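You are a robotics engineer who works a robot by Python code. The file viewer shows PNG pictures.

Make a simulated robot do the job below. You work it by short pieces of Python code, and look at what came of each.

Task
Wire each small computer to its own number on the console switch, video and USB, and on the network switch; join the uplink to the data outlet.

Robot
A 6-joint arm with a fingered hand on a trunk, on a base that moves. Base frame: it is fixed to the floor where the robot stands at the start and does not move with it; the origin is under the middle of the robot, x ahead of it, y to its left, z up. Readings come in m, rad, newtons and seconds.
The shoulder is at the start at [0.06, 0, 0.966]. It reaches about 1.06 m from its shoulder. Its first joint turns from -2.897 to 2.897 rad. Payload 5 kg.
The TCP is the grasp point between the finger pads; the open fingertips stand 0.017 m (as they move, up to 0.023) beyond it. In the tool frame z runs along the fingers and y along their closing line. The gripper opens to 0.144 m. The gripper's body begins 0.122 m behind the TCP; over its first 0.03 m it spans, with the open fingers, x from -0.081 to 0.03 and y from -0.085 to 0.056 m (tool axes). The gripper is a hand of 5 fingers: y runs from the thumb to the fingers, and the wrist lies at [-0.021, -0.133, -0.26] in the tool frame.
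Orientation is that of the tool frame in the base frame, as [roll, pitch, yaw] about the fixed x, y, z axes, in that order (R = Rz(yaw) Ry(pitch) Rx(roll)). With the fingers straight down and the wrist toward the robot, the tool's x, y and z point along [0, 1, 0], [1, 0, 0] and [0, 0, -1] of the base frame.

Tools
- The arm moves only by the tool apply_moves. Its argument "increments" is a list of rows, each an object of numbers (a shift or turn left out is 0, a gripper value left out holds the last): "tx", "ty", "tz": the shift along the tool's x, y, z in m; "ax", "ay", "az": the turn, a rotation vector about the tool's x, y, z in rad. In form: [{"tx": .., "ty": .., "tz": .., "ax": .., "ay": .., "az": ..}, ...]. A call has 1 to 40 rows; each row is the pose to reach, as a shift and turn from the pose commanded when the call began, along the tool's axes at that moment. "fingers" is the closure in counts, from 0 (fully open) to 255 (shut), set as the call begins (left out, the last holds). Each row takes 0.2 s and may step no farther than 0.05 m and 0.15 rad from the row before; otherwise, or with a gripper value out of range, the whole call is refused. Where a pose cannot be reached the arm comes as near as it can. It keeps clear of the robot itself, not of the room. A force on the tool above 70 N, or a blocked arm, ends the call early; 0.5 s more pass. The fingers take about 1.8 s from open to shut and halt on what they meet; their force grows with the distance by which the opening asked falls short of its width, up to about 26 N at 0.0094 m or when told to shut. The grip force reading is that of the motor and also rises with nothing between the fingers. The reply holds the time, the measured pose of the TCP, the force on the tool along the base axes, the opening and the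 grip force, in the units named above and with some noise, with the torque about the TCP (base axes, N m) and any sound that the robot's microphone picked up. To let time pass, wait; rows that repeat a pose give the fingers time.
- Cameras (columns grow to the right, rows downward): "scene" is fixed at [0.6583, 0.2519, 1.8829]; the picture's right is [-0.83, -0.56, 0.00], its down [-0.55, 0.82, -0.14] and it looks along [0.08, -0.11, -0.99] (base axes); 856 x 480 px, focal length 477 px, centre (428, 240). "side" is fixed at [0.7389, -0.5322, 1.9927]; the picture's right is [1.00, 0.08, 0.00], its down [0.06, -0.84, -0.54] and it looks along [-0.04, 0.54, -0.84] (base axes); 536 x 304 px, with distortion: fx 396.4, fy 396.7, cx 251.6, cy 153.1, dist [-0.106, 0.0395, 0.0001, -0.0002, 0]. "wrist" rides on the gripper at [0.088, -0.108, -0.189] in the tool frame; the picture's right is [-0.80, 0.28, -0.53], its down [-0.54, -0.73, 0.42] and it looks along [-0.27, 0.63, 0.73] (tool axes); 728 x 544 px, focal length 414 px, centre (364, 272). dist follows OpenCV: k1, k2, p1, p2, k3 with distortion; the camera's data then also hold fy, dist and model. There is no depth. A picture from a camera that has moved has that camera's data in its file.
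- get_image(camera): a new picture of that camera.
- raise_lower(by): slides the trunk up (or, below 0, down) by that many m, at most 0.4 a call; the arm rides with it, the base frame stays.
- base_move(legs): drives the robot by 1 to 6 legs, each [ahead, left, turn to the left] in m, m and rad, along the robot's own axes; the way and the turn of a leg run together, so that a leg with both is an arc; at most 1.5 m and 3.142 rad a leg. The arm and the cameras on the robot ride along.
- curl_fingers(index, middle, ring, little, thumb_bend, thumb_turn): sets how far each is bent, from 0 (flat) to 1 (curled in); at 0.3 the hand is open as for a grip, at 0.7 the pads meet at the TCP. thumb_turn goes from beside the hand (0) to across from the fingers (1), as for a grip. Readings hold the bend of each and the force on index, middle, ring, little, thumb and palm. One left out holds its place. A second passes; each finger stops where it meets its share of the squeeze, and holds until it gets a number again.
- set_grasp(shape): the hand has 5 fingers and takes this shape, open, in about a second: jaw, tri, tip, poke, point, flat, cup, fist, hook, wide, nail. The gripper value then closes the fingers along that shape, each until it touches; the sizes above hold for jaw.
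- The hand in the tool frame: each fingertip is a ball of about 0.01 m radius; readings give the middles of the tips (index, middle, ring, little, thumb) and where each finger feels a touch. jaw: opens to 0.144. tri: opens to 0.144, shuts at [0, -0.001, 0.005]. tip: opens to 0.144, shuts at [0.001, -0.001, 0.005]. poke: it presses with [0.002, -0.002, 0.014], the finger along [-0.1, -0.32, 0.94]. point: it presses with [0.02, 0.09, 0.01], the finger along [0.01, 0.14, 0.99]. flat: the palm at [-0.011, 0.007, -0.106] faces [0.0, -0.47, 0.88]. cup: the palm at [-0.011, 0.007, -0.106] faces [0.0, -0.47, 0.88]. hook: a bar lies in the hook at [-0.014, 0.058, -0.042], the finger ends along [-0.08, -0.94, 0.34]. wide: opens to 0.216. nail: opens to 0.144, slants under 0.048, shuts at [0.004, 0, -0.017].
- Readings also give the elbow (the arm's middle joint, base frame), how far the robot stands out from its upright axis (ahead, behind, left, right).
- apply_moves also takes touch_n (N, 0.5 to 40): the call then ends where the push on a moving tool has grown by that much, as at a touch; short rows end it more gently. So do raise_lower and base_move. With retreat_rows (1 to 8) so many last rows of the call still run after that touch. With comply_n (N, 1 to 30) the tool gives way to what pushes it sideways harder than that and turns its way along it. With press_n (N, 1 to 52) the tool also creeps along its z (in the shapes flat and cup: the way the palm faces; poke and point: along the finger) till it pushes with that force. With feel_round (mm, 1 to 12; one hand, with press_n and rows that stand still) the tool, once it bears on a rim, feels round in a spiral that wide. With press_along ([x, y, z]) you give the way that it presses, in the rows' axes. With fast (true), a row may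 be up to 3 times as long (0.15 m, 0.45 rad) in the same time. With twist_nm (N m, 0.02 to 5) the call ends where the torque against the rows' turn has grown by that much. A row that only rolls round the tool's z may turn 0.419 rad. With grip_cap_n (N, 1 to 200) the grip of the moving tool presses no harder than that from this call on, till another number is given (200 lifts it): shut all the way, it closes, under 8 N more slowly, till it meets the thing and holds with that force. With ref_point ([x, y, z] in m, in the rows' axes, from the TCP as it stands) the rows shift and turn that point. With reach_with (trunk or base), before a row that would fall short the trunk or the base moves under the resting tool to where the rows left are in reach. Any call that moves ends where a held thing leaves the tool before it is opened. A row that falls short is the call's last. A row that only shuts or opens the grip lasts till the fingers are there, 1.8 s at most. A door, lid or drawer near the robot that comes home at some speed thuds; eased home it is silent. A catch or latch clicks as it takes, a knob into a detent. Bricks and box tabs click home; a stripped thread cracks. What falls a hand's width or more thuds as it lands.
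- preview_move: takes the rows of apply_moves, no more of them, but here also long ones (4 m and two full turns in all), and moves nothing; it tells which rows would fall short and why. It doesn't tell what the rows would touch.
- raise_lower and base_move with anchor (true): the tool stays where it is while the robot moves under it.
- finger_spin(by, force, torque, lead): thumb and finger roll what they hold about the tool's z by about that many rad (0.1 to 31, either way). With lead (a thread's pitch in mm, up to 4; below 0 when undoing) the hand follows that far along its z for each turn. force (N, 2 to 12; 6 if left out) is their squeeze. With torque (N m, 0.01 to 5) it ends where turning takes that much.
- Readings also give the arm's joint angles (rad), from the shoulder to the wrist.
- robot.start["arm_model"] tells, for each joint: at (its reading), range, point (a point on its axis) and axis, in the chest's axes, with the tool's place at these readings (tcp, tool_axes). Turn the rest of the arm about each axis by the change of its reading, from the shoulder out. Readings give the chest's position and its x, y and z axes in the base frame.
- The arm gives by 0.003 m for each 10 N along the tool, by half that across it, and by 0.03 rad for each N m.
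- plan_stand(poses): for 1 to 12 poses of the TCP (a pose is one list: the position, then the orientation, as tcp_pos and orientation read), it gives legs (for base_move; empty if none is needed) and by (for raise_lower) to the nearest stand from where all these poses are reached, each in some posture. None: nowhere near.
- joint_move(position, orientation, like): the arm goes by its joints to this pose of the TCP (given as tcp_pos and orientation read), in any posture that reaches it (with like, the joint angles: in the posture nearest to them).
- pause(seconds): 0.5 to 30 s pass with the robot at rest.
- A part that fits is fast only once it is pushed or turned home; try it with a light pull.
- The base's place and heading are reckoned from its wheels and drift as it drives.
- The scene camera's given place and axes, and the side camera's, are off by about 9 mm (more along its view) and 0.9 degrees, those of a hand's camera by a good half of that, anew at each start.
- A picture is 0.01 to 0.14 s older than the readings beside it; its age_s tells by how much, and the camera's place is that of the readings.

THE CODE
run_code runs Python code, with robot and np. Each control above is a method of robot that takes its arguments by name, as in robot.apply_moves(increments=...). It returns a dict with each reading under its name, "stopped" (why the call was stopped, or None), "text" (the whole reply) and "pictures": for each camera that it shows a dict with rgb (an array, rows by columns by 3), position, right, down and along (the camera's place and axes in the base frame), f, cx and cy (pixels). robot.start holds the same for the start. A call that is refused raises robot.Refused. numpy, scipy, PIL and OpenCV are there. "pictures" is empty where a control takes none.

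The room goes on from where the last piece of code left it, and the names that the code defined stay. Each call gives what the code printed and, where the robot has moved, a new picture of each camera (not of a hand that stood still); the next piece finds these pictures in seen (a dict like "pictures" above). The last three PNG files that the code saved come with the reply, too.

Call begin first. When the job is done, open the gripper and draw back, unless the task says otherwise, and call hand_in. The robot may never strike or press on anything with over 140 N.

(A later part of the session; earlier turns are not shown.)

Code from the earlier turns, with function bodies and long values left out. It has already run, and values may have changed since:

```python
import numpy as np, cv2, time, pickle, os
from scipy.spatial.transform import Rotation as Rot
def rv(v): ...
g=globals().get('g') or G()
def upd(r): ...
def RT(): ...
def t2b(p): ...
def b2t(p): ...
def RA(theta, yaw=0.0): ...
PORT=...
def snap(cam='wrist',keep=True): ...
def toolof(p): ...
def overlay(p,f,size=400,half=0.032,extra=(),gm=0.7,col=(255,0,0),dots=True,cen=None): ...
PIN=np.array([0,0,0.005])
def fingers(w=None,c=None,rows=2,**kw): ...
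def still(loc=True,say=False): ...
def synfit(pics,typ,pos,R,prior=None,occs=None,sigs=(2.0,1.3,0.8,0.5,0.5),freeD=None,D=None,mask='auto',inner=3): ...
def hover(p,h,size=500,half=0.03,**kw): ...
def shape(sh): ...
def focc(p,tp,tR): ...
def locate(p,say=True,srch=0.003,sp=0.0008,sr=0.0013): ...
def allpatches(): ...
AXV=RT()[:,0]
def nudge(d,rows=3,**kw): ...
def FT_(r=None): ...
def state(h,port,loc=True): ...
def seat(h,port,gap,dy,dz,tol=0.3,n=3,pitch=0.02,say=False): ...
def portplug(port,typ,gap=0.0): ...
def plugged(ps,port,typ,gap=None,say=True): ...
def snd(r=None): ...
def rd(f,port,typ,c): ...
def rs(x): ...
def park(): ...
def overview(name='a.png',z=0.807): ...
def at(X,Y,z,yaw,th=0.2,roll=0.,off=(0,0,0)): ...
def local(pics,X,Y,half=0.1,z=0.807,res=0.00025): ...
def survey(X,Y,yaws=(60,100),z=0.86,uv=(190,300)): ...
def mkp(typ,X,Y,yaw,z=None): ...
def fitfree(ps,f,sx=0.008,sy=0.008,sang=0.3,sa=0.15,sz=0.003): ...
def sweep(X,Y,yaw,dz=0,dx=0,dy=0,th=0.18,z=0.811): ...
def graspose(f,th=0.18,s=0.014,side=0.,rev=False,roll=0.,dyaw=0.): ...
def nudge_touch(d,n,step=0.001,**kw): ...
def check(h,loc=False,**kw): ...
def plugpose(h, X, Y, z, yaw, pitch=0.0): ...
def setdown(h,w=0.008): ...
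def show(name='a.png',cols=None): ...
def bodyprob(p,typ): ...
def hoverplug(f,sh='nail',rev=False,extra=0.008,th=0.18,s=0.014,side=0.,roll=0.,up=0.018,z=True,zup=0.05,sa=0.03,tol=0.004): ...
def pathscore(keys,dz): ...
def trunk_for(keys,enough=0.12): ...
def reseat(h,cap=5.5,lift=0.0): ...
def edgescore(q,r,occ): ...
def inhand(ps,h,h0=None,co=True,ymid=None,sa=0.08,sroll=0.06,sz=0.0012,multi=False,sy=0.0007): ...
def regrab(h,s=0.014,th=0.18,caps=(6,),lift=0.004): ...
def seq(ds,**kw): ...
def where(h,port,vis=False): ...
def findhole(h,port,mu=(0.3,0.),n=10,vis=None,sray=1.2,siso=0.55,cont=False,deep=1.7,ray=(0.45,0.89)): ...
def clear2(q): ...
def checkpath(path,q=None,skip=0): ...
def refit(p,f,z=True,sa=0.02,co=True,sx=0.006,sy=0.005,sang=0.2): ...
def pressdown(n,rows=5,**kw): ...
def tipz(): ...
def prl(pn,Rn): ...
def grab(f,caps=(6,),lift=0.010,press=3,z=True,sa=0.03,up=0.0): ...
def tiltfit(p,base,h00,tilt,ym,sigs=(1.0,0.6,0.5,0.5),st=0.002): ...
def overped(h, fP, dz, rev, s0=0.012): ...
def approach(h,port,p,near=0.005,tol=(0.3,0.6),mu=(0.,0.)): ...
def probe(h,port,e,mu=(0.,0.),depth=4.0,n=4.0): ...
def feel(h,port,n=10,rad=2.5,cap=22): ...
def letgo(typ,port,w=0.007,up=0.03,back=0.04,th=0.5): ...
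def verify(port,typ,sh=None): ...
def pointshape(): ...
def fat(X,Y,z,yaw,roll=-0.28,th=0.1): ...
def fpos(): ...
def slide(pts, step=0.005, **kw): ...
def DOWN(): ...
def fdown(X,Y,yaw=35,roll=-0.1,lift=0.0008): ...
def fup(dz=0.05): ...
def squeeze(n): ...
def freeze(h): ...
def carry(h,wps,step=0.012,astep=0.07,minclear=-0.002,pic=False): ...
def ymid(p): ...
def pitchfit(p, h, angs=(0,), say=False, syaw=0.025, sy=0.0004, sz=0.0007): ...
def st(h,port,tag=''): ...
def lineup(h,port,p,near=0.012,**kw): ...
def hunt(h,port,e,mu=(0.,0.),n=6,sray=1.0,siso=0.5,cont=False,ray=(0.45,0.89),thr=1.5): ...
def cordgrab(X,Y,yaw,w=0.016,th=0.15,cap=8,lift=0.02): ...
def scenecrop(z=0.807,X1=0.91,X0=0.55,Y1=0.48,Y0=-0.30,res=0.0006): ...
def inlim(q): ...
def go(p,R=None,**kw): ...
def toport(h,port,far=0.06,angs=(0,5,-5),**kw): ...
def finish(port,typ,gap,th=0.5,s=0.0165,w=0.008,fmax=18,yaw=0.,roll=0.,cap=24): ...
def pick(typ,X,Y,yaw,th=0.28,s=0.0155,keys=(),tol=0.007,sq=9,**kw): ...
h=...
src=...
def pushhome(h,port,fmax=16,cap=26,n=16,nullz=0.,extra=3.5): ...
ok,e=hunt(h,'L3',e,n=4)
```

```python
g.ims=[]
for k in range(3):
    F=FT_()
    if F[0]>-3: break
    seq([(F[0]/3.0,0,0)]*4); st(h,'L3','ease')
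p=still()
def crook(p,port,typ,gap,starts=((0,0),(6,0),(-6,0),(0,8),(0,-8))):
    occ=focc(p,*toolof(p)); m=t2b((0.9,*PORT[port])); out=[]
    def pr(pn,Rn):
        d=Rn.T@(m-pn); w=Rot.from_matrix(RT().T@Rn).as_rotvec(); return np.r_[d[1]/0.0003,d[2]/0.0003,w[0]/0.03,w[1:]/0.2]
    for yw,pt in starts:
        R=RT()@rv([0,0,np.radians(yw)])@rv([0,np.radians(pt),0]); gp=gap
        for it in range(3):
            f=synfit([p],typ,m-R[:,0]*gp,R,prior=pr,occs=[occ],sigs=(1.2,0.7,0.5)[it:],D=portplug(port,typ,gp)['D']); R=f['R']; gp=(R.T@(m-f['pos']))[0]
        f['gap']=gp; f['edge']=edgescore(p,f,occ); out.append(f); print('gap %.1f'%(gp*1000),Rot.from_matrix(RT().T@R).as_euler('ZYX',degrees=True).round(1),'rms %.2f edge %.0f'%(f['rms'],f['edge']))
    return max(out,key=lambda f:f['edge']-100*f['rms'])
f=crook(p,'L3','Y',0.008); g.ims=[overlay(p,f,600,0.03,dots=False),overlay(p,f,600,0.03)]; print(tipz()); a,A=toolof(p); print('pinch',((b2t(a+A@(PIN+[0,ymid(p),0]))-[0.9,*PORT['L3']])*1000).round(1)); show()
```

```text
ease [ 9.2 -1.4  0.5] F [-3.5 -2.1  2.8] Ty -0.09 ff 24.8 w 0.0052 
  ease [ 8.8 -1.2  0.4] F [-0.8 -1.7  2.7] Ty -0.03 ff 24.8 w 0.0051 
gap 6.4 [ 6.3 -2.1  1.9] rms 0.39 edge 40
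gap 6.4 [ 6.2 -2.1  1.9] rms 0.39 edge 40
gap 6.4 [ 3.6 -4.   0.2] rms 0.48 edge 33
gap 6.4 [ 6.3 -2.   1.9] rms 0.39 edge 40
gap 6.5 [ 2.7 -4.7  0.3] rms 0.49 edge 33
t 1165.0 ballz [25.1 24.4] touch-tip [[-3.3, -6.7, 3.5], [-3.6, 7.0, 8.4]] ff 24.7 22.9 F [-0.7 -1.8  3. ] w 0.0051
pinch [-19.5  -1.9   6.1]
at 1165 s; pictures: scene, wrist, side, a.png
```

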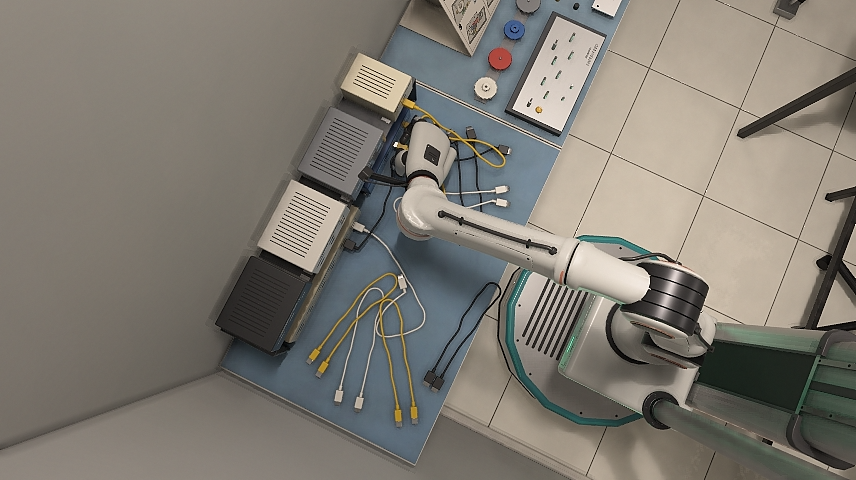

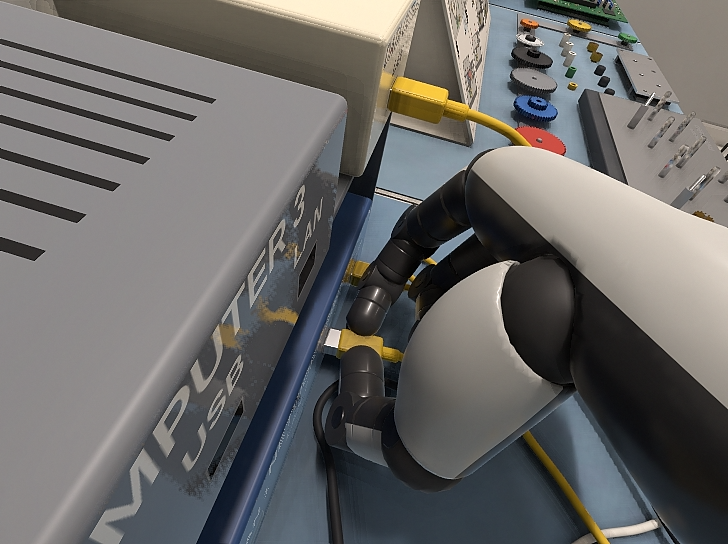

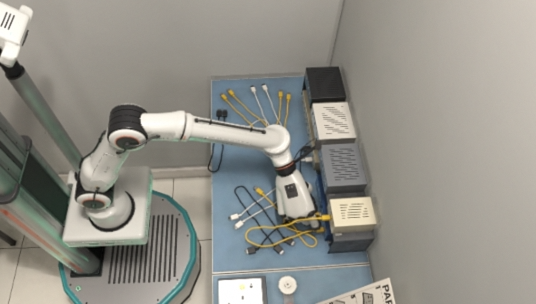

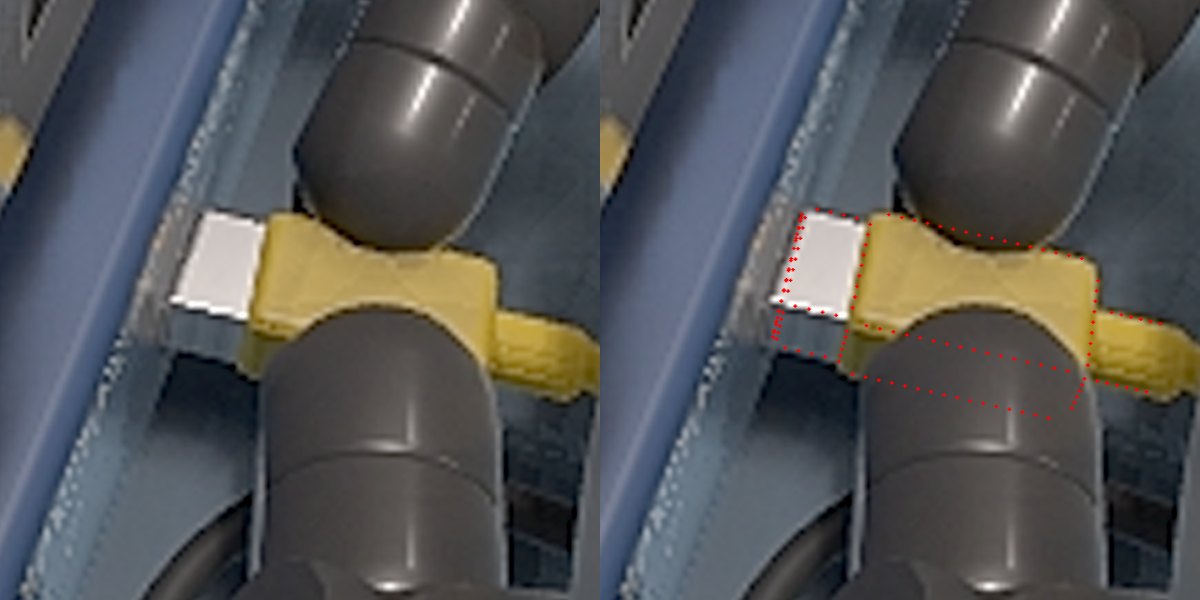

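```python
g.ims=[]
fingers(0.019,rows=3,grip_cap_n=200); upd(robot.pause(seconds=0.5)); print(tipz(),g.r['finger forces'])
go(g.p+RT()@[-0.004,0.002,0.03],step=0.006,minclear=-0.02,say=False,hold=0); f=verify('L3','Y'); show()
```

```text
t 1167.0 ballz [24.4 23.7] touch-tip [[-6.8, 25.5, -9.5], None] ff 6.7 0.0 F [-0.1  1.6  3. ] w 0.0199 [6.7, 0.0, 0.1, 0.0, 0.0, 0.1]
L3 gap 6.3 mm off [ 0.2 -0.8] ypr [-0.1 -4.6  1.4] rms 0.31
at 1171 s; pictures: scene, wrist, side, a.png
```

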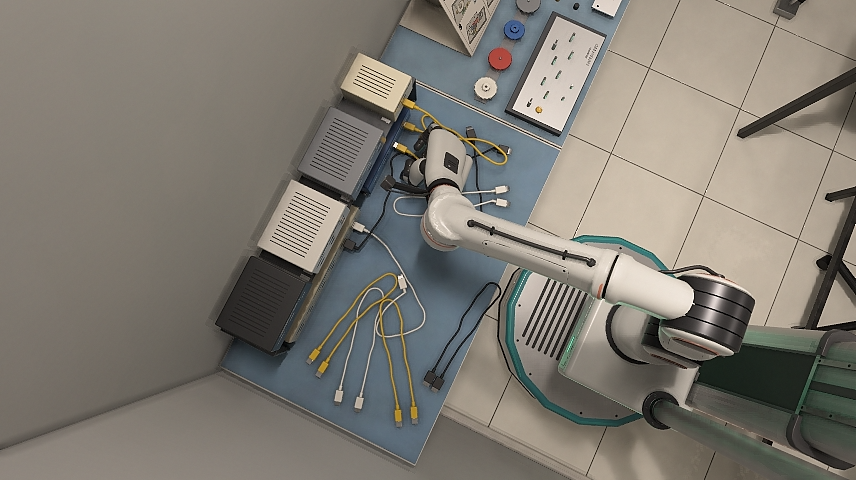

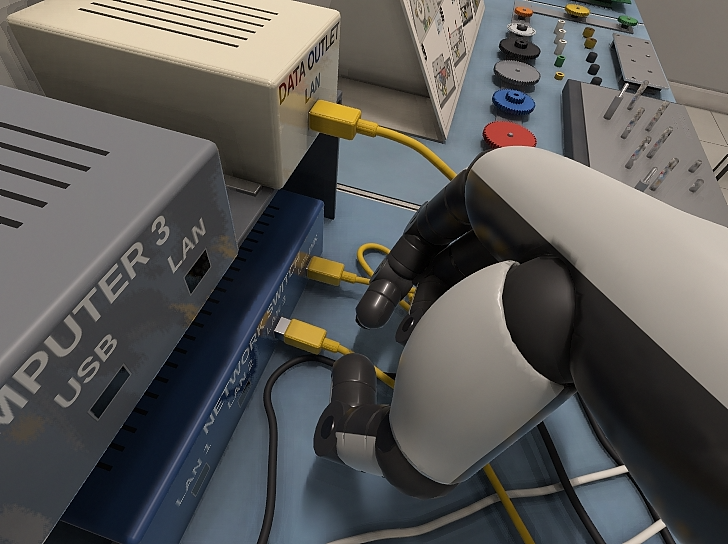

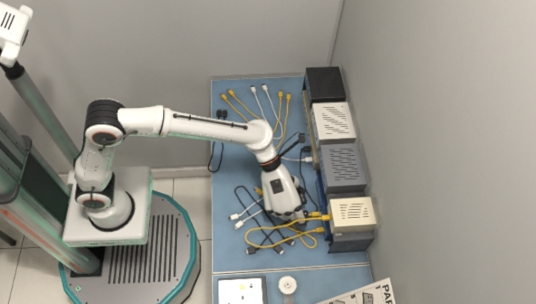

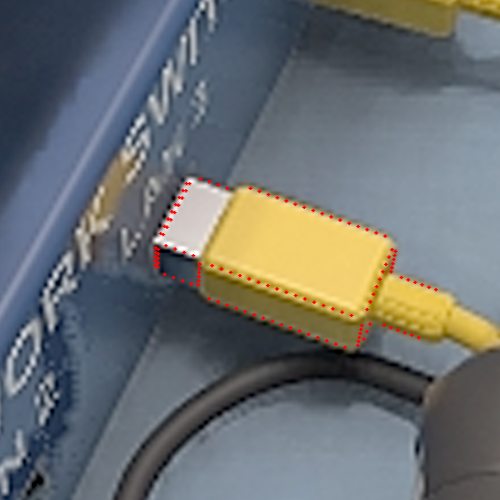

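```python
src=r'''
def finish(port,f,th=0.52,s=0.0165,w=0.006,fmax=17,yaw=0.,roll=0.,cap=24,level=True):
    typ=f['typ']; gap=f['gap']; y,z=PORT[port]; c0=np.array([0.9-gap-s,y,z]); c=b2t(f['pos']-f['R'][:,0]*s); c[1]=y+np.clip(c[1]-y,-0.002,0.002)
    R=rv(AXV*roll)@RA(th,yaw); pose=lambda d:(t2b(c+d)-R@(np.array([0,-0.0005,0.005])),R)
    if g.shape!='tip':
        go(g.p+RT()@[min(0,0.83-b2t(g.p)[0]),0,max(0,z+0.05-g.p[2])],minclear=-0.01,say=False); shape('tip')
    fingers(g.DIM[typ][1]+w,grip_cap_n=200)
    go(*pose(np.array([-0.012,0,0.035])),step=0.01,minclear=-0.002,say=False); go(*pose(np.array([-0.002,0,0.018])),step=0.005,minclear=-0.004,say=False)
    def perr(c):
        p=snap(); locate(p,say=False); a,A=toolof(p); m=(p['tips'][0]+p['tips'][4])/2+[0,0.0004,0]; g.lastp=p; return (b2t(a+A@m)-c)*1000
    upd(robot.pause(seconds=0.5)); e=perr(c); nudge([-e[0]/1000,-e[1]/1000,0]); nudge_touch([0,0,-e[2]/1000],4,step=0.002)
    for it in range(3):
        upd(robot.pause(seconds=0.5)); e=perr(c); print('  pinch err',e.round(1),'F',FT_().round(1),g.r['finger forces'])
        if abs(e[1])<0.7 and abs(e[2])<1.0 and abs(e[0])<1.5 or it==2: break
        seq([tuple(-e*0.85)]*3)
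    f=plugged(g.lastp,port,typ,gap=gap); g.ims.append(overlay(g.lastp,f,500,0.035))
    if abs(e[2])>2.5 or abs(f['gap']-gap)>0.002: print('NOT GRIPPING'); return False
    fingers(c=255,rows=4,grip_cap_n=8); fingers(c=255,rows=3,grip_cap_n=cap); g.cap=cap; print('  shut',tipz()); g.snap=False
    dzg=e[2]; tgt=np.array([0,0,dzg]); e=perr(c0); x0=e[0]
    for k in range(18):
        F=FT_(); d=np.clip((tgt-e)[1:]*0.6,-1,1)+np.clip(F[1:]*0.12,-0.3,0.3); seq([(1.4 if k or np.abs(d).max()<0.6 else 0.3,*d)]*4); s_=snd(); g.snap|=any('snap' in x for x in s_)
        e=perr(c0); print('  push',(e-[x0,0,0]).round(1),FT_().round(1),g.r['finger forces'][0],g.r['width'],s_ or '')
        if FT_()[0]<-(fmax if (g.snap or gap<0.0012) else fmax+6) or e[0]-x0>gap*1000+5: break
    return g.snap
'''
open('lib22.py','a').write(src); exec(src)
g.ims=[]; print(finish('L3',f)); letgo('Y','L3',w=0.006); f=verify('L3','Y'); show()
```

```text
pinch err [0.8 0.3 0.9] F [ 0.3  0.  -0.1] [0.0, 0.0, 0.0, 0.0, 0.0, 0.0]
L3 gap 6.5 mm off [ 0.3 -0.6] ypr [-0.8 -3.7  2. ] rms 0.27
  shut t 1185.1 ballz [21.5 16.6] touch-tip [[-1.2, -5.8, -0.2], [1.1, 6.7, -0.3]] ff 23.3 20.6 F [-3.2 -1.2  0.2] w 0.0078
  push [-1.6 -2.3  1.1] [ 2.4 -3.4  1.9] 25.4 0.0067 
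  push [-1.3 -2.2  1.2] [ 1.1 -4.4  1.5] 25.8 0.0067 
  push [-1.6 -2.5  0.3] [-1.9 -3.7  2.7] 25.7 0.0069 
  push [-1.4 -2.2  0.5] [-4.2 -5.6  2. ] 26.1 0.0069 
  push [-1.4 -2.5  0.7] [-5.9 -6.3  1.5] 26.4 0.0067 
  push [-1.3 -2.   1.1] [-8.4 -7.8  1.2] 26.8 0.0067 
  push [-0.6 -1.9  1.1] [-13.7  -7.1   2.5] 26.7 0.0067 
  push [ 0.6 -2.1  1. ] [-14.2  -7.9   2.5] 27.0 0.0067 
  push [ 1.7 -1.9  1.2] [-15.4  -8.8   2.2] 30.0 0.0068 
  push [ 2.1 -1.6  1.3] [-17.1  -9.1   2.7] 34.6 0.0068 
  push [ 1.9 -1.4  1.4] [-19.8  -9.2   2.4] 36.4 0.0068 
  push [ 2.2 -1.1  1.6] [-24.2  -9.9   3.3] 39.7 0.0068 
False
L3 gap 4.7 mm off [ 0.2 -0.3] ypr [-0.8 -2.2  1.4] rms 0.30
at 1204 s; pictures: scene, wrist, side, a.png
```

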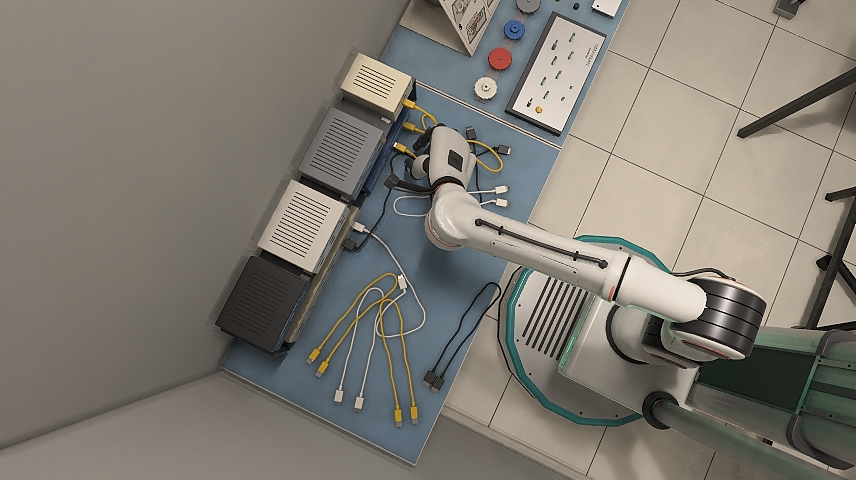

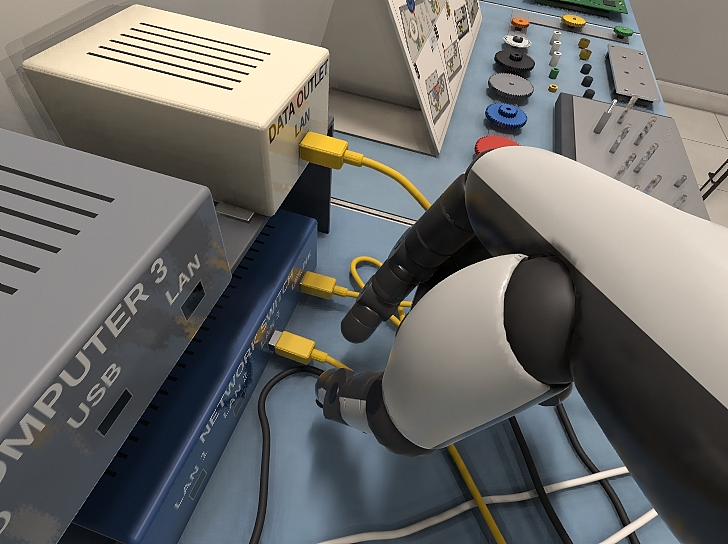

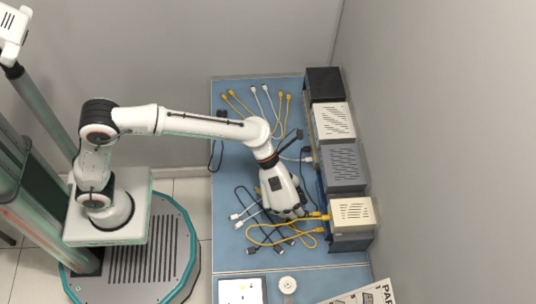

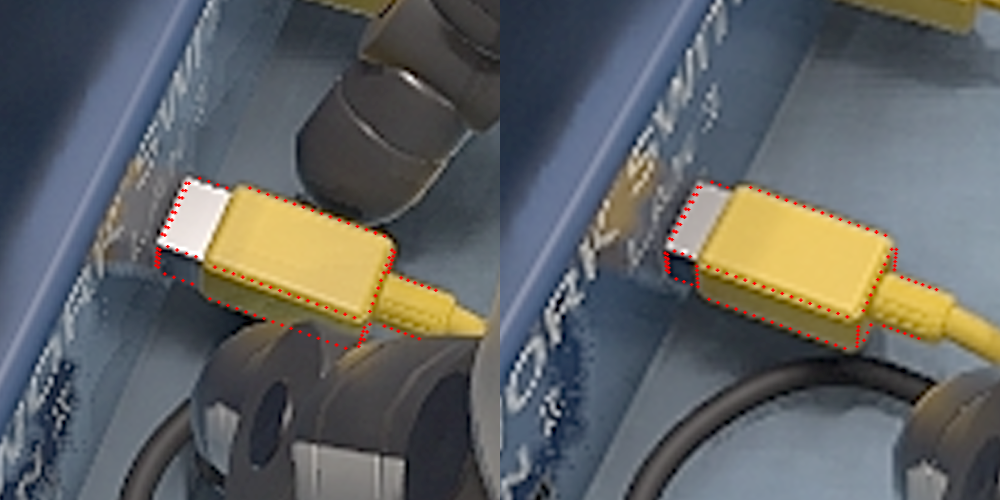

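```python
src=r'''
def finish(port,f,th=0.52,s=0.0165,w=0.006,fmax=17,yaw=0.,roll=0.,cap=20,up=0.0):
    typ=f['typ']; gap=f['gap']; y,z=PORT[port]; c=b2t(f['pos']-f['R'][:,0]*s); c[1]=y+np.clip(c[1]-y,-0.002,0.002); droop=(z-c[2])*1000
    R=rv(AXV*roll)@RA(th,yaw); pose=lambda d:(t2b(c+d)-R@(np.array([0,-0.0005,0.005])),R)
    if g.shape!='tip':
        go(g.p+RT()@[min(0,0.83-b2t(g.p)[0]),0,max(0,z+0.05-g.p[2])],minclear=-0.01,say=False); shape('tip')
    fingers(g.DIM[typ][1]+w,grip_cap_n=200)
    go(*pose(np.array([-0.012,0,0.035])),step=0.01,minclear=-0.002,say=False); go(*pose(np.array([-0.002,0,0.018])),step=0.005,minclear=-0.004,say=False)
    def perr(m=None):
        p=snap(); locate(p,say=False); a,A=toolof(p); m=(p['tips'][0]+p['tips'][4])/2+[0,0.0004,0] if m is None else m; g.lastp=p; return (b2t(a+A@m)-c)*1000
    upd(robot.pause(seconds=0.5)); e=perr(); nudge([-e[0]/1000,-e[1]/1000,0]); nudge_touch([0,0,-e[2]/1000],4,step=0.002)
    for it in range(3):
        upd(robot.pause(seconds=0.5)); e=perr(); print('  pinch err',e.round(1),'F',FT_().round(1),g.r['finger forces'])
        if abs(e[1])<0.7 and abs(e[2])<1.0 and abs(e[0])<1.5 or it==2: break
        seq([tuple(-e*0.85)]*3)
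    f=plugged(g.lastp,port,typ,gap=gap); g.ims.append(overlay(g.lastp,f,500,0.035))
    if abs(e[2])>2.5 or abs(f['gap']-gap)>0.002: print('NOT GRIPPING'); return False
    def null(n=2):
        for k in range(n):
            F=FT_()
            if np.abs(F).max()<0.9: break
            seq([tuple(np.clip(F*0.45,-1,1))]*4)
    fingers(c=255,rows=5,grip_cap_n=7); print('  touch',tipz()); null()
    if droop>0.6: seq([(0,0,droop*0.8)]*4)
    fingers(c=255,rows=4,grip_cap_n=cap); g.cap=cap; null(); print('  shut',tipz(),g.r['fingertips'][0],g.r['fingertips'][4]); g.snap=False
    e0=perr(PIN)
    for k in range(18):
        F=FT_(); d=np.clip(F[1:]*0.35,-0.7,0.7); seq([(1.4,*d)]*4); s_=snd(); g.snap|=any('snap' in x for x in s_)
        e=perr(PIN)-e0; F=FT_(); print('  push',e.round(1),F.round(1),g.r['finger forces'][0],g.r['finger forces'][4],g.r['width'],s_ or '')
        if F[0]<-(fmax if (g.snap or gap<0.0012) else fmax+4) or e[0]>gap*1000+5 or np.abs(F[1:]).max()>4.5: break
    g.ims.append(overlay(g.lastp,f,500,0.035,dots=False))
    return g.snap
'''
open('lib22.py','a').write(src); exec(src)
g.ims=[]; print(finish('L3',f)); letgo('Y','L3',w=0.006); f=verify('L3','Y'); show()
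```

```text
pinch err [ 0.6 -0.6  0.4] F [ 0.2  0.3 -0. ] [0.0, 0.0, 0.0, 0.0, 0.1, 0.0]
L3 gap 4.7 mm off [ 0.2 -0.2] ypr [-0.8 -2.3  1.5] rms 0.27
  touch t 1213.2 ballz [17.3 17.6] touch-tip [[0.1, -7.6, -0.6], [0.6, 9.6, -0.4]] ff 8.0 8.2 F [-0.3  0.   0. ] w 0.0051
  shut t 1215.1 ballz [16.6 18.4] touch-tip [[0.7, -7.2, -0.8], [-0.1, 9.3, 0.0]] ff 20.2 19.7 F [ 0.3 -0.3 -0.7] w 0.0048 [0.0009, 0.013, 0.0066] [0.0002, -0.0162, 0.0042]
  push [ 0.5 -0.6 -0.1] [-3.  -0.1 -0.1] 20.4 20.0 0.0047 
  push [ 0.7 -0.6 -0.2] [-4.8 -0.8  0.1] 20.8 19.8 0.0047 
  push [ 1.3 -1.  -0.5] [-7.7 -0.6  0.2] 20.6 20.1 0.0047 
  push [ 2.  -1.4 -0.8] [-9.6 -1.1  0.8] 20.9 20.0 0.0047 
  push [ 2.7 -1.8 -0.3] [-11.8   0.3   0.1] 19.7 20.8 0.0047 
  push [ 3.  -1.8 -0.6] [-13.3  -0.4   0.5] 20.1 20.5 0.0047 
  push [ 3.8 -1.7 -0.2] [-16.2  -0.3  -0. ] 19.5 21.0 0.0046 
  push [ 4.4 -1.7 -0.3] [-17.    0.7   1. ] 19.5 21.5 0.0046 
  push [ 5.6 -1.5 -0.1] [-18.9   0.2   1.4] 20.0 21.6 0.0046 
  push [ 7.1 -1.4  0.6] [-20.2   0.9   0.5] 19.6 22.4 0.0046 
  push [ 7.8 -1.2  0.7] [-21.4  -0.3   0.9] 20.3 21.9 0.0045 
False
L3 gap 3.7 mm off [-0.1 -0. ] ypr [0.8 0.5 1.4] rms 0.31
at 1231 s; pictures: scene, wrist, side, a.png
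```

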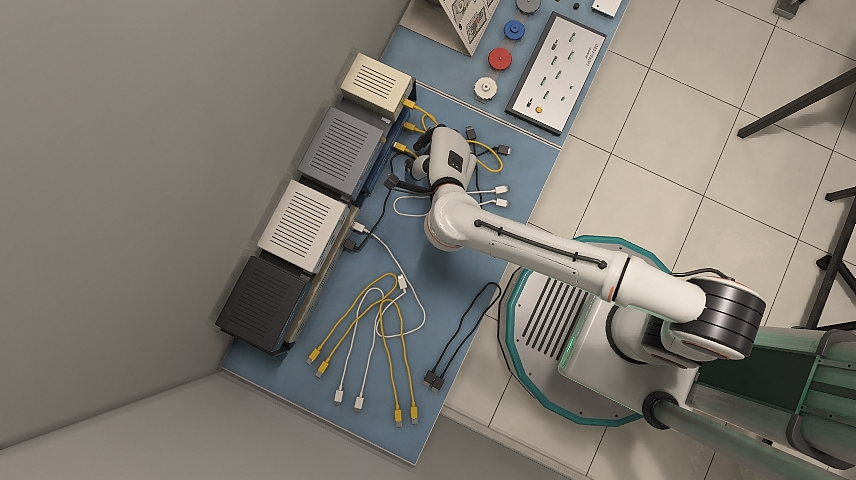

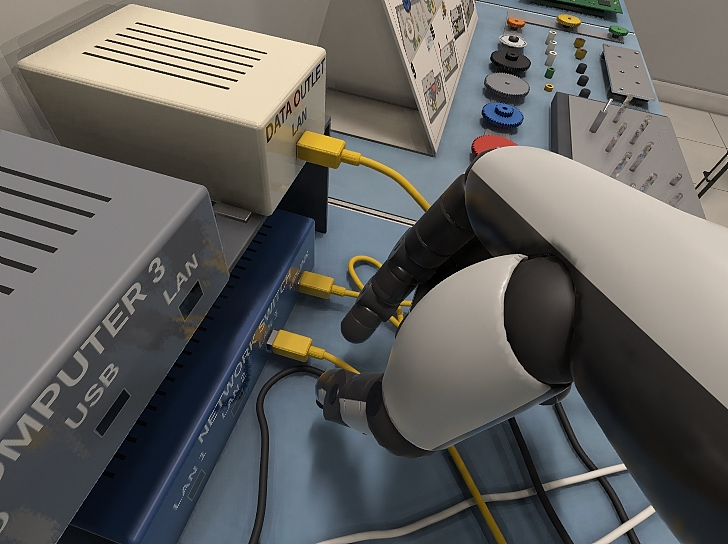

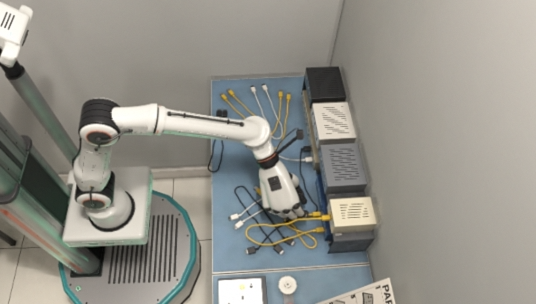

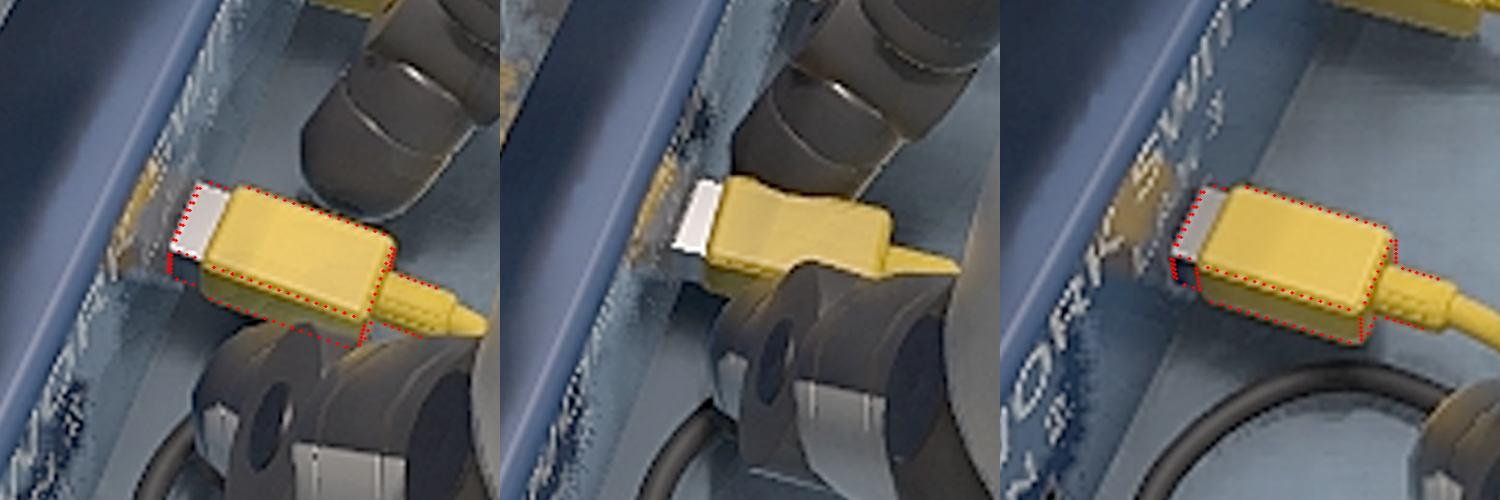

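```python
src=r'''
def tipgrip(port,f,th=0.52,s=0.0175,w=0.006,yaw=0.,roll=0.,cap=22):
    typ=f['typ']; gap=f['gap']; y,z=PORT[port]; c=b2t(f['pos']-f['R'][:,0]*s); c[1]=y+np.clip(c[1]-y,-0.002,0.002); droop=(z-c[2])*1000
    R=rv(AXV*roll)@RA(th,yaw); pose=lambda d:(t2b(c+d)-R@(np.array([0,-0.0005,0.005])),R)
    if g.shape!='tip':
        go(g.p+RT()@[min(0,0.83-b2t(g.p)[0]),0,max(0,z+0.05-g.p[2])],minclear=-0.01,say=False); shape('tip')
    fingers(g.DIM[typ][1]+w,grip_cap_n=200)
    go(*pose(np.array([-0.012,0,0.035])),step=0.01,minclear=-0.002,say=False); go(*pose(np.array([-0.002,0,0.018])),step=0.005,minclear=-0.004,say=False)
    def perr():
        p=snap(); locate(p,say=False); a,A=toolof(p); m=(p['tips'][0]+p['tips'][4])/2+[0,0.0004,0]; g.lastp=p; return (b2t(a+A@m)-c)*1000
    upd(robot.pause(seconds=0.5)); e=perr(); nudge([-e[0]/1000,-e[1]/1000,0]); nudge_touch([0,0,-e[2]/1000],4,step=0.002)
    for it in range(3):
        upd(robot.pause(seconds=0.5)); e=perr(); print('  pinch err',e.round(1),'F',FT_().round(1),g.r['finger forces'])
        if abs(e[1])<0.7 and abs(e[2])<1.0 and abs(e[0])<1.5 or it==2: break
        seq([tuple(-e*0.85)]*3)
    f=plugged(g.lastp,port,typ,gap=gap); g.ims.append(overlay(g.lastp,f,400,0.035))
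    if abs(e[2])>2.5 or abs(f['gap']-gap)>0.002: raise RuntimeError('not gripping')
    def null(n=2):
        for k in range(n):
            F=FT_()
            if np.abs(F).max()<0.9: break
            seq([tuple(np.clip(F*0.45,-1,1))]*4)
    fingers(c=255,rows=5,grip_cap_n=7); null()
    if droop>0.6: seq([(0,0,droop*0.8)]*4)
    fingers(c=255,rows=4,grip_cap_n=cap); g.cap=cap; null(); print('  shut',tipz()); return f
def drive(port,f,fmax=17,n=18,lean=0.16,vis=True):
    # push, with a side force that cancels the fingers' uneven push; sweep that force where the plug sticks
    typ=f['typ']; g.snap=False; sweep=[0,-1.5,0,1.5,2.5,1.0,-1.5,-2.5,0]; j=0; gap=f['gap']; e0=None
    for k in range(n):
        F=FT_(); stuck=F[0]<-(14 if not g.snap else 99)
        if stuck: j+=1
        ty=lean*F[0]+sweep[j%len(sweep)]*(not g.snap); d=np.clip([(F[1]-ty)*0.45,F[2]*0.35],-0.9,0.9)
        seq([(0.3 if F[0]<-16 and not g.snap else 1.4,*d)]*4); s_=snd(); g.snap|=any('snap' in x for x in s_); F=FT_(); T=RT().T@np.array(g.r['torque'])
        p=snap(keep=False); locate(p,say=False); g.lastp=p; a,A=toolof(p); e=b2t(a+A@PIN)*1000; e0=e if e0 is None else e0; txt=''
        if vis:
            f=plugged(p,port,typ,gap=max(f['gap']-0.0005,0),say=False); txt='gap %.1f ypr %s'%(f['gap']*1000,Rot.from_matrix(RT().T@f['R']).as_euler('ZYX',degrees=True).round(0))
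        print('  push',(e-e0).round(1),F.round(1),'Tz %.2f'%T[2],g.r['finger forces'][0],txt,s_ or '')
        if (F[0]<-fmax and (g.snap or gap<0.0012)) or F[0]<-22 or (e-e0)[0]>gap*1000+5 or np.abs(F[1:]).max()>6.5: break
    g.ims.append(overlay(g.lastp,f,400,0.035)); return g.snap
'''
open('lib22.py','a').write(src); exec(src)
g.ims=[]; f=tipgrip('L3',f); print(drive('L3',f)); show()
```

```text
pinch err [ 0.1 -0.   0.4] F [0.  0.2 0.3] [0.1, 0.0, 0.1, 0.0, 0.0, 0.1]
L3 gap 3.7 mm off [-0.1  0. ] ypr [ 1.2 -0.5  1.7] rms 0.32
  shut t 1243.1 ballz [19.1 18.5] touch-tip [[-0.6, -7.3, 0.3], [-0.2, 8.2, 0.7]] ff 22.5 22.2 F [ 1.7 -0.2  1.4] w 0.0047
  push [0. 0. 0.] [-2.  -0.4  1.3] Tz -0.05 22.2 gap 5.2 ypr [2. 0. 2.] 
  push [0.5 0.1 0.4] [-4.9 -1.2  1.2] Tz -0.09 22.8 gap 5.3 ypr [ 3. -0.  3.] 
  push [ 0.9 -0.3  0.8] [-6.1 -0.4  1.6] Tz -0.08 22.3 gap 5.2 ypr [4. 0. 2.] 
  push [ 1.7 -0.5  1.2] [-10.   -0.4   1.4] Tz -0.08 22.6 gap 5.0 ypr [5. 1. 2.] 
  push [ 2.2 -0.5  1.7] [-11.1  -1.2   0.1] Tz -0.10 22.4 gap 4.8 ypr [5. 2. 3.] 
  push [ 2.6 -0.5  1.7] [-13.6  -1.2   1.1] Tz -0.11 22.8 gap 4.8 ypr [5. 2. 3.] 
  push [ 3.2 -0.3  1.7] [-15.6  -2.    1.5] Tz -0.10 23.0 gap 4.6 ypr [5. 2. 3.] 
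  push [3.6 0.2 2. ] [-17.1  -3.7   0. ] Tz -0.13 24.1 gap 4.4 ypr [5. 3. 3.] 
  push [3.6 0.3 2. ] [-17.1  -4.   -0.1] Tz -0.18 24.3 gap 4.4 ypr [4. 3. 3.] 
  push [ 3.8 -0.   1.9] [-18.1  -1.4   1.1] Tz -0.14 22.8 gap 4.3 ypr [4. 3. 2.] 
  push [ 4.  -0.1  2. ] [-18.1   0.2   0. ] Tz -0.13 22.3 gap 4.3 ypr [4. 3. 3.] 
  push [4.4 0.1 2.1] [-18.6  -1.9   0.2] Tz -0.16 23.1 gap 4.2 ypr [5. 3. 3.] 
  push [4.4 0.2 2.2] [-19.4  -3.   -0.2] Tz -0.18 23.4 gap 4.1 ypr [4. 3. 3.] 
  push [4.8 0.7 2.1] [-19.9  -4.7  -1. ] Tz -0.17 24.7 gap 3.7 ypr [4. 3. 3.] 
  push [4.9 0.6 1.9] [-19.5  -3.8   0.4] Tz -0.15 24.2 gap 3.7 ypr [4. 3. 3.] 
  push [5.  0.6 2.1] [-19.2  -2.9  -0.4] Tz -0.14 23.8 gap 3.6 ypr [4. 3. 3.] 
  push [6.2 0.9 2. ] [-20.6  -3.4   0.7] Tz -0.19 24.4 gap 2.9 ypr [3. 3. 2.] 
  push [6.9 1.2 2.1] [-17.4  -4.6  -0.7] Tz -0.22 24.9 gap 2.0 ypr [3. 3. 2.] 
False
at 1259 s; pictures: scene, wrist, side, a.png
```

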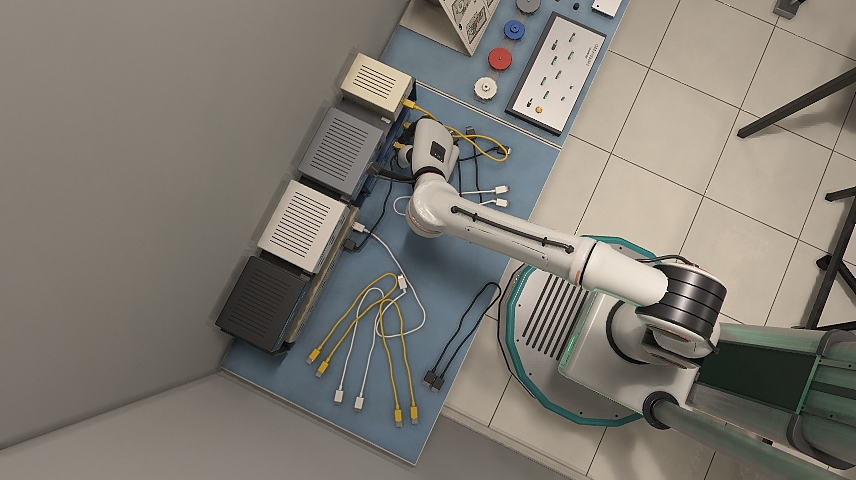

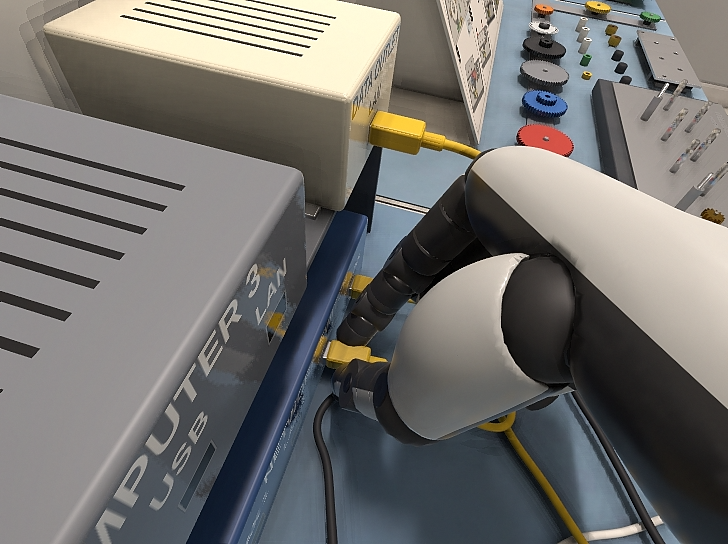

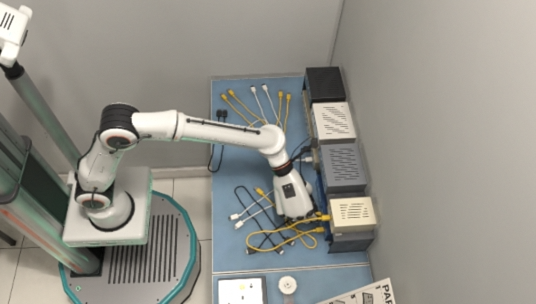

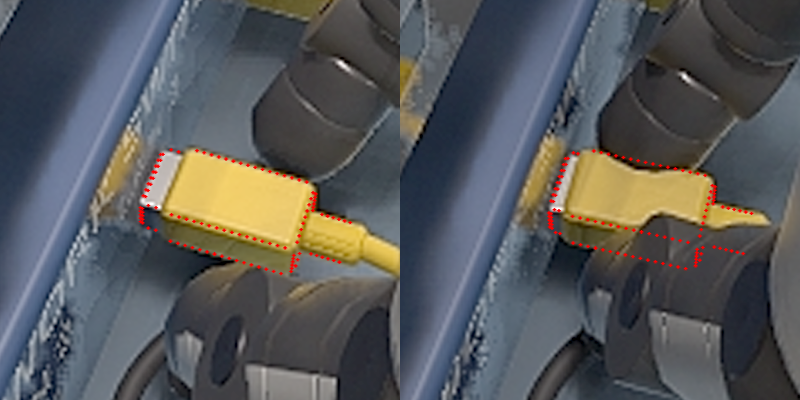

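```python
import inspect
import types
out=[]
for k,v in list(globals().items()):
    if isinstance(v,types.FunctionType) and v.__module__ in (None,'__main__',__name__) :
        try: out.append(k+str(inspect.signature(v)))
        except: pass
s='; '.join(out); print(len(s)); print(s[-5800:])
```

```text
8056
  0.527 ,  0.7955],
        [ 0.8334,  0.5267,  0.7955],
        ...,
        [ 0.9295, -0.125 ,  0.7955],
        [ 0.9296, -0.1252,  0.7955],
        [ 0.9296, -0.1255,  0.7955]],

       [[ 0.8334,  0.5272,  0.7953],
        [ 0.8334,  0.527 ,  0.7953],
        [ 0.8334,  0.5267,  0.7953],
        ...,
        [ 0.9295, -0.125 ,  0.7953],
        [ 0.9296, -0.1252,  0.7953],
        [ 0.9296, -0.1255,  0.7953]]], shape=(720, 2640, 3)), mask=array([[255, 255, 255, ..., 255, 255, 255],
       [255, 255, 255, ..., 255, 255, 255],
       [255, 255, 255, ..., 255, 255, 255],
       ...,
       [255, 255, 255, ...,   0,   0,   0],
       [255, 255, 255, ...,   0,   0,   0],
       [255, 255, 255, ...,   0,   0,   0]], shape=(544, 728), dtype=uint8)); gridmap(im); gam(im, gm=0.7); topgrid(z, X0=0.91, X1=0.55, Ya=0.48, Yb=-0.3, res=0.0005); topmap(pics, z=0.809, X0=0.91, X1=0.55, Ya=0.48, Yb=-0.3, res=0.0005, pw=10, tick=0.05); boxes(D); edge_samples(D); sample_pts(D, E, C); hitbox(X, C, lo, hi); hitcaps(X, C, a, b, r); visible(D, X, C, occ=()); silh(D, E, X, C); feat(p); search(p, uv, nrm, rng); fitplug(pics, typ, pos, R, freeD=None, prior=None, rngs=(5, 4, 3, 2, 1.5, 1.5), occ=(), usemask=True, inner=0.35, kw=(1, 1, 0.7, 1, 0.6)); overlay(p, f, size=400, half=0.032, extra=(), gm=0.7, col=(255, 0, 0), dots=True, cen=None); flat(X, Y, yaw, typ); desc(f); frompx(a, b, typ); mid(Ra, Rb); toolof(p); toolcam(p); patches(); locate(p, say=True, srch=0.003, sp=0.0008, sr=0.0013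); campose(C, T, roll_ref); aim(T, R, uv=(170, 280), ztcp=0.86); RV(yaw, roll=0.5, th=0.0); near(pos, pics, d=0.27, n=8); flatprior(sa=0.01, z=None, sz=0.0005); tipover(p, s=6, box=(280, 290, 420, 440), r=0.01); touchdown(R, xy=(0.8, 0.085), z0=0.828, n=3.0, zend=0.785); counts(w); fingers(w=None, c=None, rows=2, **kw); yawof(R); focc(p, tp, tR); graspose(f, th=0.18, s=0.014, side=0.0, rev=False, roll=0.0, dyaw=0.0); turn_to(p, R, via=None, **kw); still(loc=True, say=False); refit(p, f, z=True, sa=0.02, co=True, sx=0.006, sy=0.005, sang=0.2); moveby(p, tp, tR, **kw); bodyprob(p, typ); region(p, f, occ=(), mask=None); hullfaces(V); mesh(D); render(p, D, pos, R, box, cols=None); down(a, sig); occmask(p, occ, box, pos, mask); ycc(p); synfit(pics, typ, pos, R, prior=None, occs=None, sigs=(2.0, 1.3, 0.8, 0.5, 0.5), freeD=None, D=None, mask='auto', inner=3); coarse(p, f, occ, mask, sx=0.006, sy=0.005, sa=0.2, R_axis=None); intool(f, p); inworld(h, tp, tR); hdesc(h); inhand(ps, h, h0=None, co=True, ymid=None, sa=0.08, sroll=0.06, sz=0.0012, multi=False, sy=0.0007); hover(p, h, size=500, half=0.03, **kw); touchdown2(R, xy=(0.82, 0.085), z0=0.804, n=4.0); setmode(sh); shape(sh); mk(typ, a, b); grip(); at(X, Y, z, yaw, th=0.2, roll=0.0, off=(0, 0, 0)); topplane(z, res=0.00025, Ya=0.4, Yb=-0.26); allpatches(); portpose(port, gap, h, dy=0.0, dz=0.0, pitch=0.0, yaw=0.0, roll=0.0); tiperr(p, h, port); nudge(d, rows=3, **kw); FT_(r=None); state(h, port, loc=True); seat(h, port, gap, dy, dz, tol=0.3, n=3, pitch=0.02, say=False); probe(h, port, e, mu=(0.0, 0.0), depth=4.0, n=4.0); st(h, port, tag=''); portplug(port, typ, gap=0.0); plugged(ps, port, typ, gap=None, say=True); snd(r=None); rd(f, port, typ, c); rs(x); park(); overview(name='a.png', z=0.807); local(pics, X, Y, half=0.1, z=0.807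, res=0.00025); survey(X, Y, yaws=(60, 100), z=0.86, uv=(190, 300)); mkp(typ, X, Y, yaw, z=None); fitfree(ps, f, sx=0.008, sy=0.008, sang=0.3, sa=0.15, sz=0.003); sweep(X, Y, yaw, dz=0, dx=0, dy=0, th=0.18, z=0.811); hoverplug(f, sh='nail', rev=False, extra=0.008, th=0.18, s=0.014, side=0.0, roll=0.0, up=0.018, z=True, zup=0.05, sa=0.03, tol=0.004); grab(f, caps=(6,), lift=0.01, press=3, z=True, sa=0.03, up=0.0); nudge_touch(d, n, step=0.001, **kw); check(h, loc=False, **kw); plugpose(h, X, Y, z, yaw, pitch=0.0); carry(h, wps, step=0.012, astep=0.07, minclear=-0.002, pic=False); setdown(h, w=0.008); show(name='a.png', cols=None); pathscore(keys, dz); trunk_for(keys, enough=0.12); reseat(h, cap=5.5, lift=0.0); edgescore(q, r, occ); regrab(h, s=0.014, th=0.18, caps=(6,), lift=0.004); seq(ds, **kw); where(h, port, vis=False); lineup(h, port, p, near=0.012, **kw); findhole(h, port, mu=(0.3, 0.0), n=10, vis=None, sray=1.2, siso=0.55, cont=False, deep=1.7, ray=(0.45, 0.89)); tipz(); pressdown(n, rows=5, **kw); clear2(q); prl(pn, Rn); pr(pn, Rn, R1=array([[ 0.8784,  0.1186,  0.4631],
       [ 0.1034, -0.9929,  0.058 ],
       [ 0.4667, -0.0031, -0.8844]])); tiltfit(p, base, h00, tilt, ym, sigs=(1.0, 0.6, 0.5, 0.5), st=0.002); overped(h, fP, dz, rev, s0=0.012); approach(h, port, p, near=0.005, tol=(0.3, 0.6), mu=(0.0, 0.0)); feel(h, port, n=10, rad=2.5, cap=22); letgo(typ, port, w=0.007, up=0.03, back=0.04, th=0.5); verify(port, typ, sh=None); fat(X, Y, z, yaw, roll=-0.28, th=0.1); pointshape(); fpos(); slide(pts, step=0.005, **kw); DOWN(); fdown(X, Y, yaw=35, roll=-0.1, lift=0.0008); fup(dz=0.05); squeeze(n); freeze(h); ymid(p); pitchfit(p, h, angs=(0,), say=False, syaw=0.025, sy=0.0004, sz=0.0007); hunt(h, port, e, mu=(0.0, 0.0), n=6, sray=1.0, siso=0.5, cont=False, ray=(0.45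, 0.89), thr=1.5); pushhome(h, port, fmax=16, cap=26, n=16, nullz=0.0, extra=3.5); cordgrab(X, Y, yaw, w=0.016, th=0.15, cap=8, lift=0.02); scenecrop(z=0.807, X1=0.91, X0=0.55, Y1=0.48, Y0=-0.3, res=0.0006); _go0(p, R=None, step=0.03, astep=0.1, minclear=0.015, skip=0, hold=1, say=True, **kw); toport(h, port, far=0.06, angs=(0, 5, -5), **kw); finish(port, f, th=0.52, s=0.0165, w=0.006, fmax=17, yaw=0.0, roll=0.0, cap=20, up=0.0); pick(typ, X, Y, yaw, th=0.28, s=0.0155, keys=(), tol=0.007, sq=9, **kw); crook(p, port, typ, gap, starts=((0, 0), (6, 0), (-6, 0), (0, 8), (0, -8))); tipgrip(port, f, th=0.52, s=0.0175, w=0.006, yaw=0.0, roll=0.0, cap=22); drive(port, f, fmax=17, n=18, lean=0.16, vis=True)
at 1259 s; pictures: none, as the robot has not moved
```

```python
g.ims=[]
print(tipz())
ok=drive('L3',dict(f,gap=0.002),lean=0.24,n=8)
print(ok,tipz()); show()
```

```text
t 1259.3 ballz [20.8 19.8] touch-tip [[0.5, -5.5, -1.5], [1.5, 7.5, 0.7]] ff 24.9 21.3 F [-17.4  -4.6  -0.7] w 0.0042
  push [0. 0. 0.] [-15.5  -5.3   0.6] Tz -0.18 25.7 gap 0.7 ypr [4. 1. 1.] ['heard: snap']
  push [ 0.4 -0.2  0.1] [-18.6  -3.6  -0.6] Tz -0.18 24.3 gap 0.5 ypr [4. 2. 1.] 
True t 1261.1 ballz [21.5 20.7] touch-tip [[0.3, -5.6, -1.5], [1.8, 7.3, 0.4]] ff 24.3 22.1 F [-18.6  -3.6  -0.6] w 0.0042
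at 1261 s; pictures: scene, wrist, side, a.png
```

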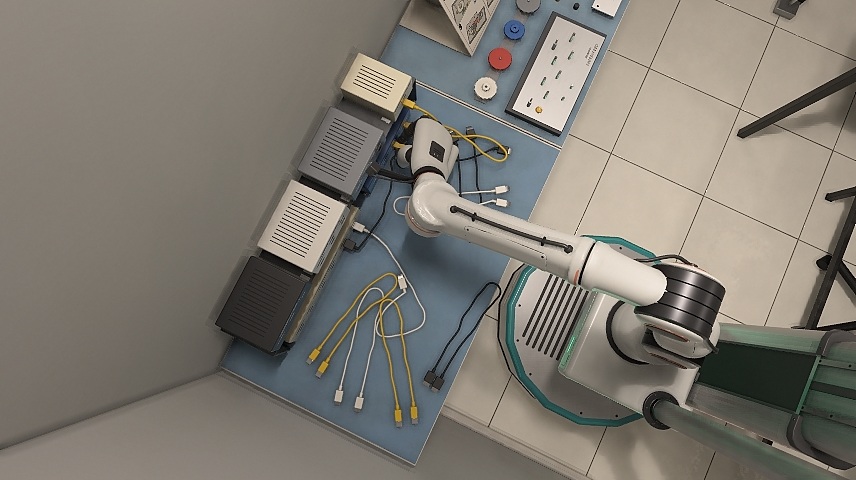

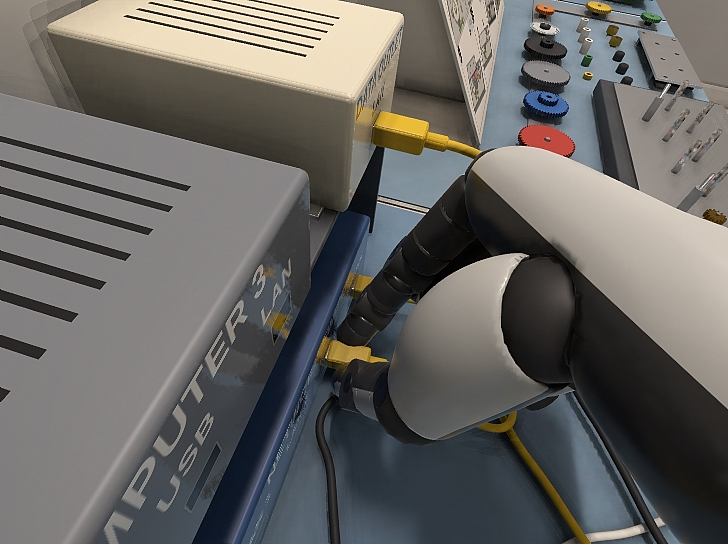

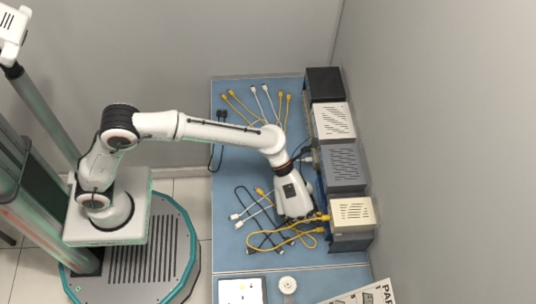

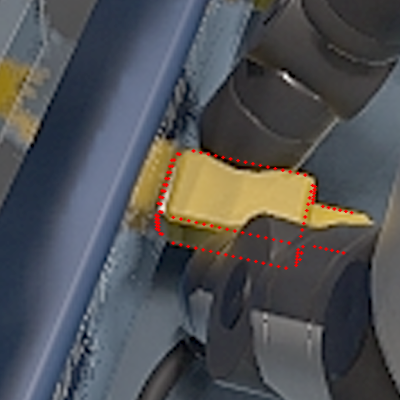

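```python
seq([(0.7,0,0)]*4); print(tipz(),snd())
letgo('Y','L3',w=0.006); f=verify('L3','Y')
f2=plugged(g.pics[-1],'UP','Y')
show('b.png')
park(); overview()
```

```text
t 1262.0 ballz [20.4 19.6] touch-tip [[0.7, -6.0, -1.2], [0.2, 6.8, -0.5]] ff 24.4 22.3 F [-20.9  -4.   -0.1] w 0.0042 []
L3 gap 0.1 mm off [0. 0.] ypr [0.1 0.5 1.2] rms 0.37
UP gap 0.8 mm off [-0.3  0.2] ypr [ 2.1  0.3 -0.5] rms 0.42
at 1275 s; pictures: scene, wrist, side, b.png, a.png
```

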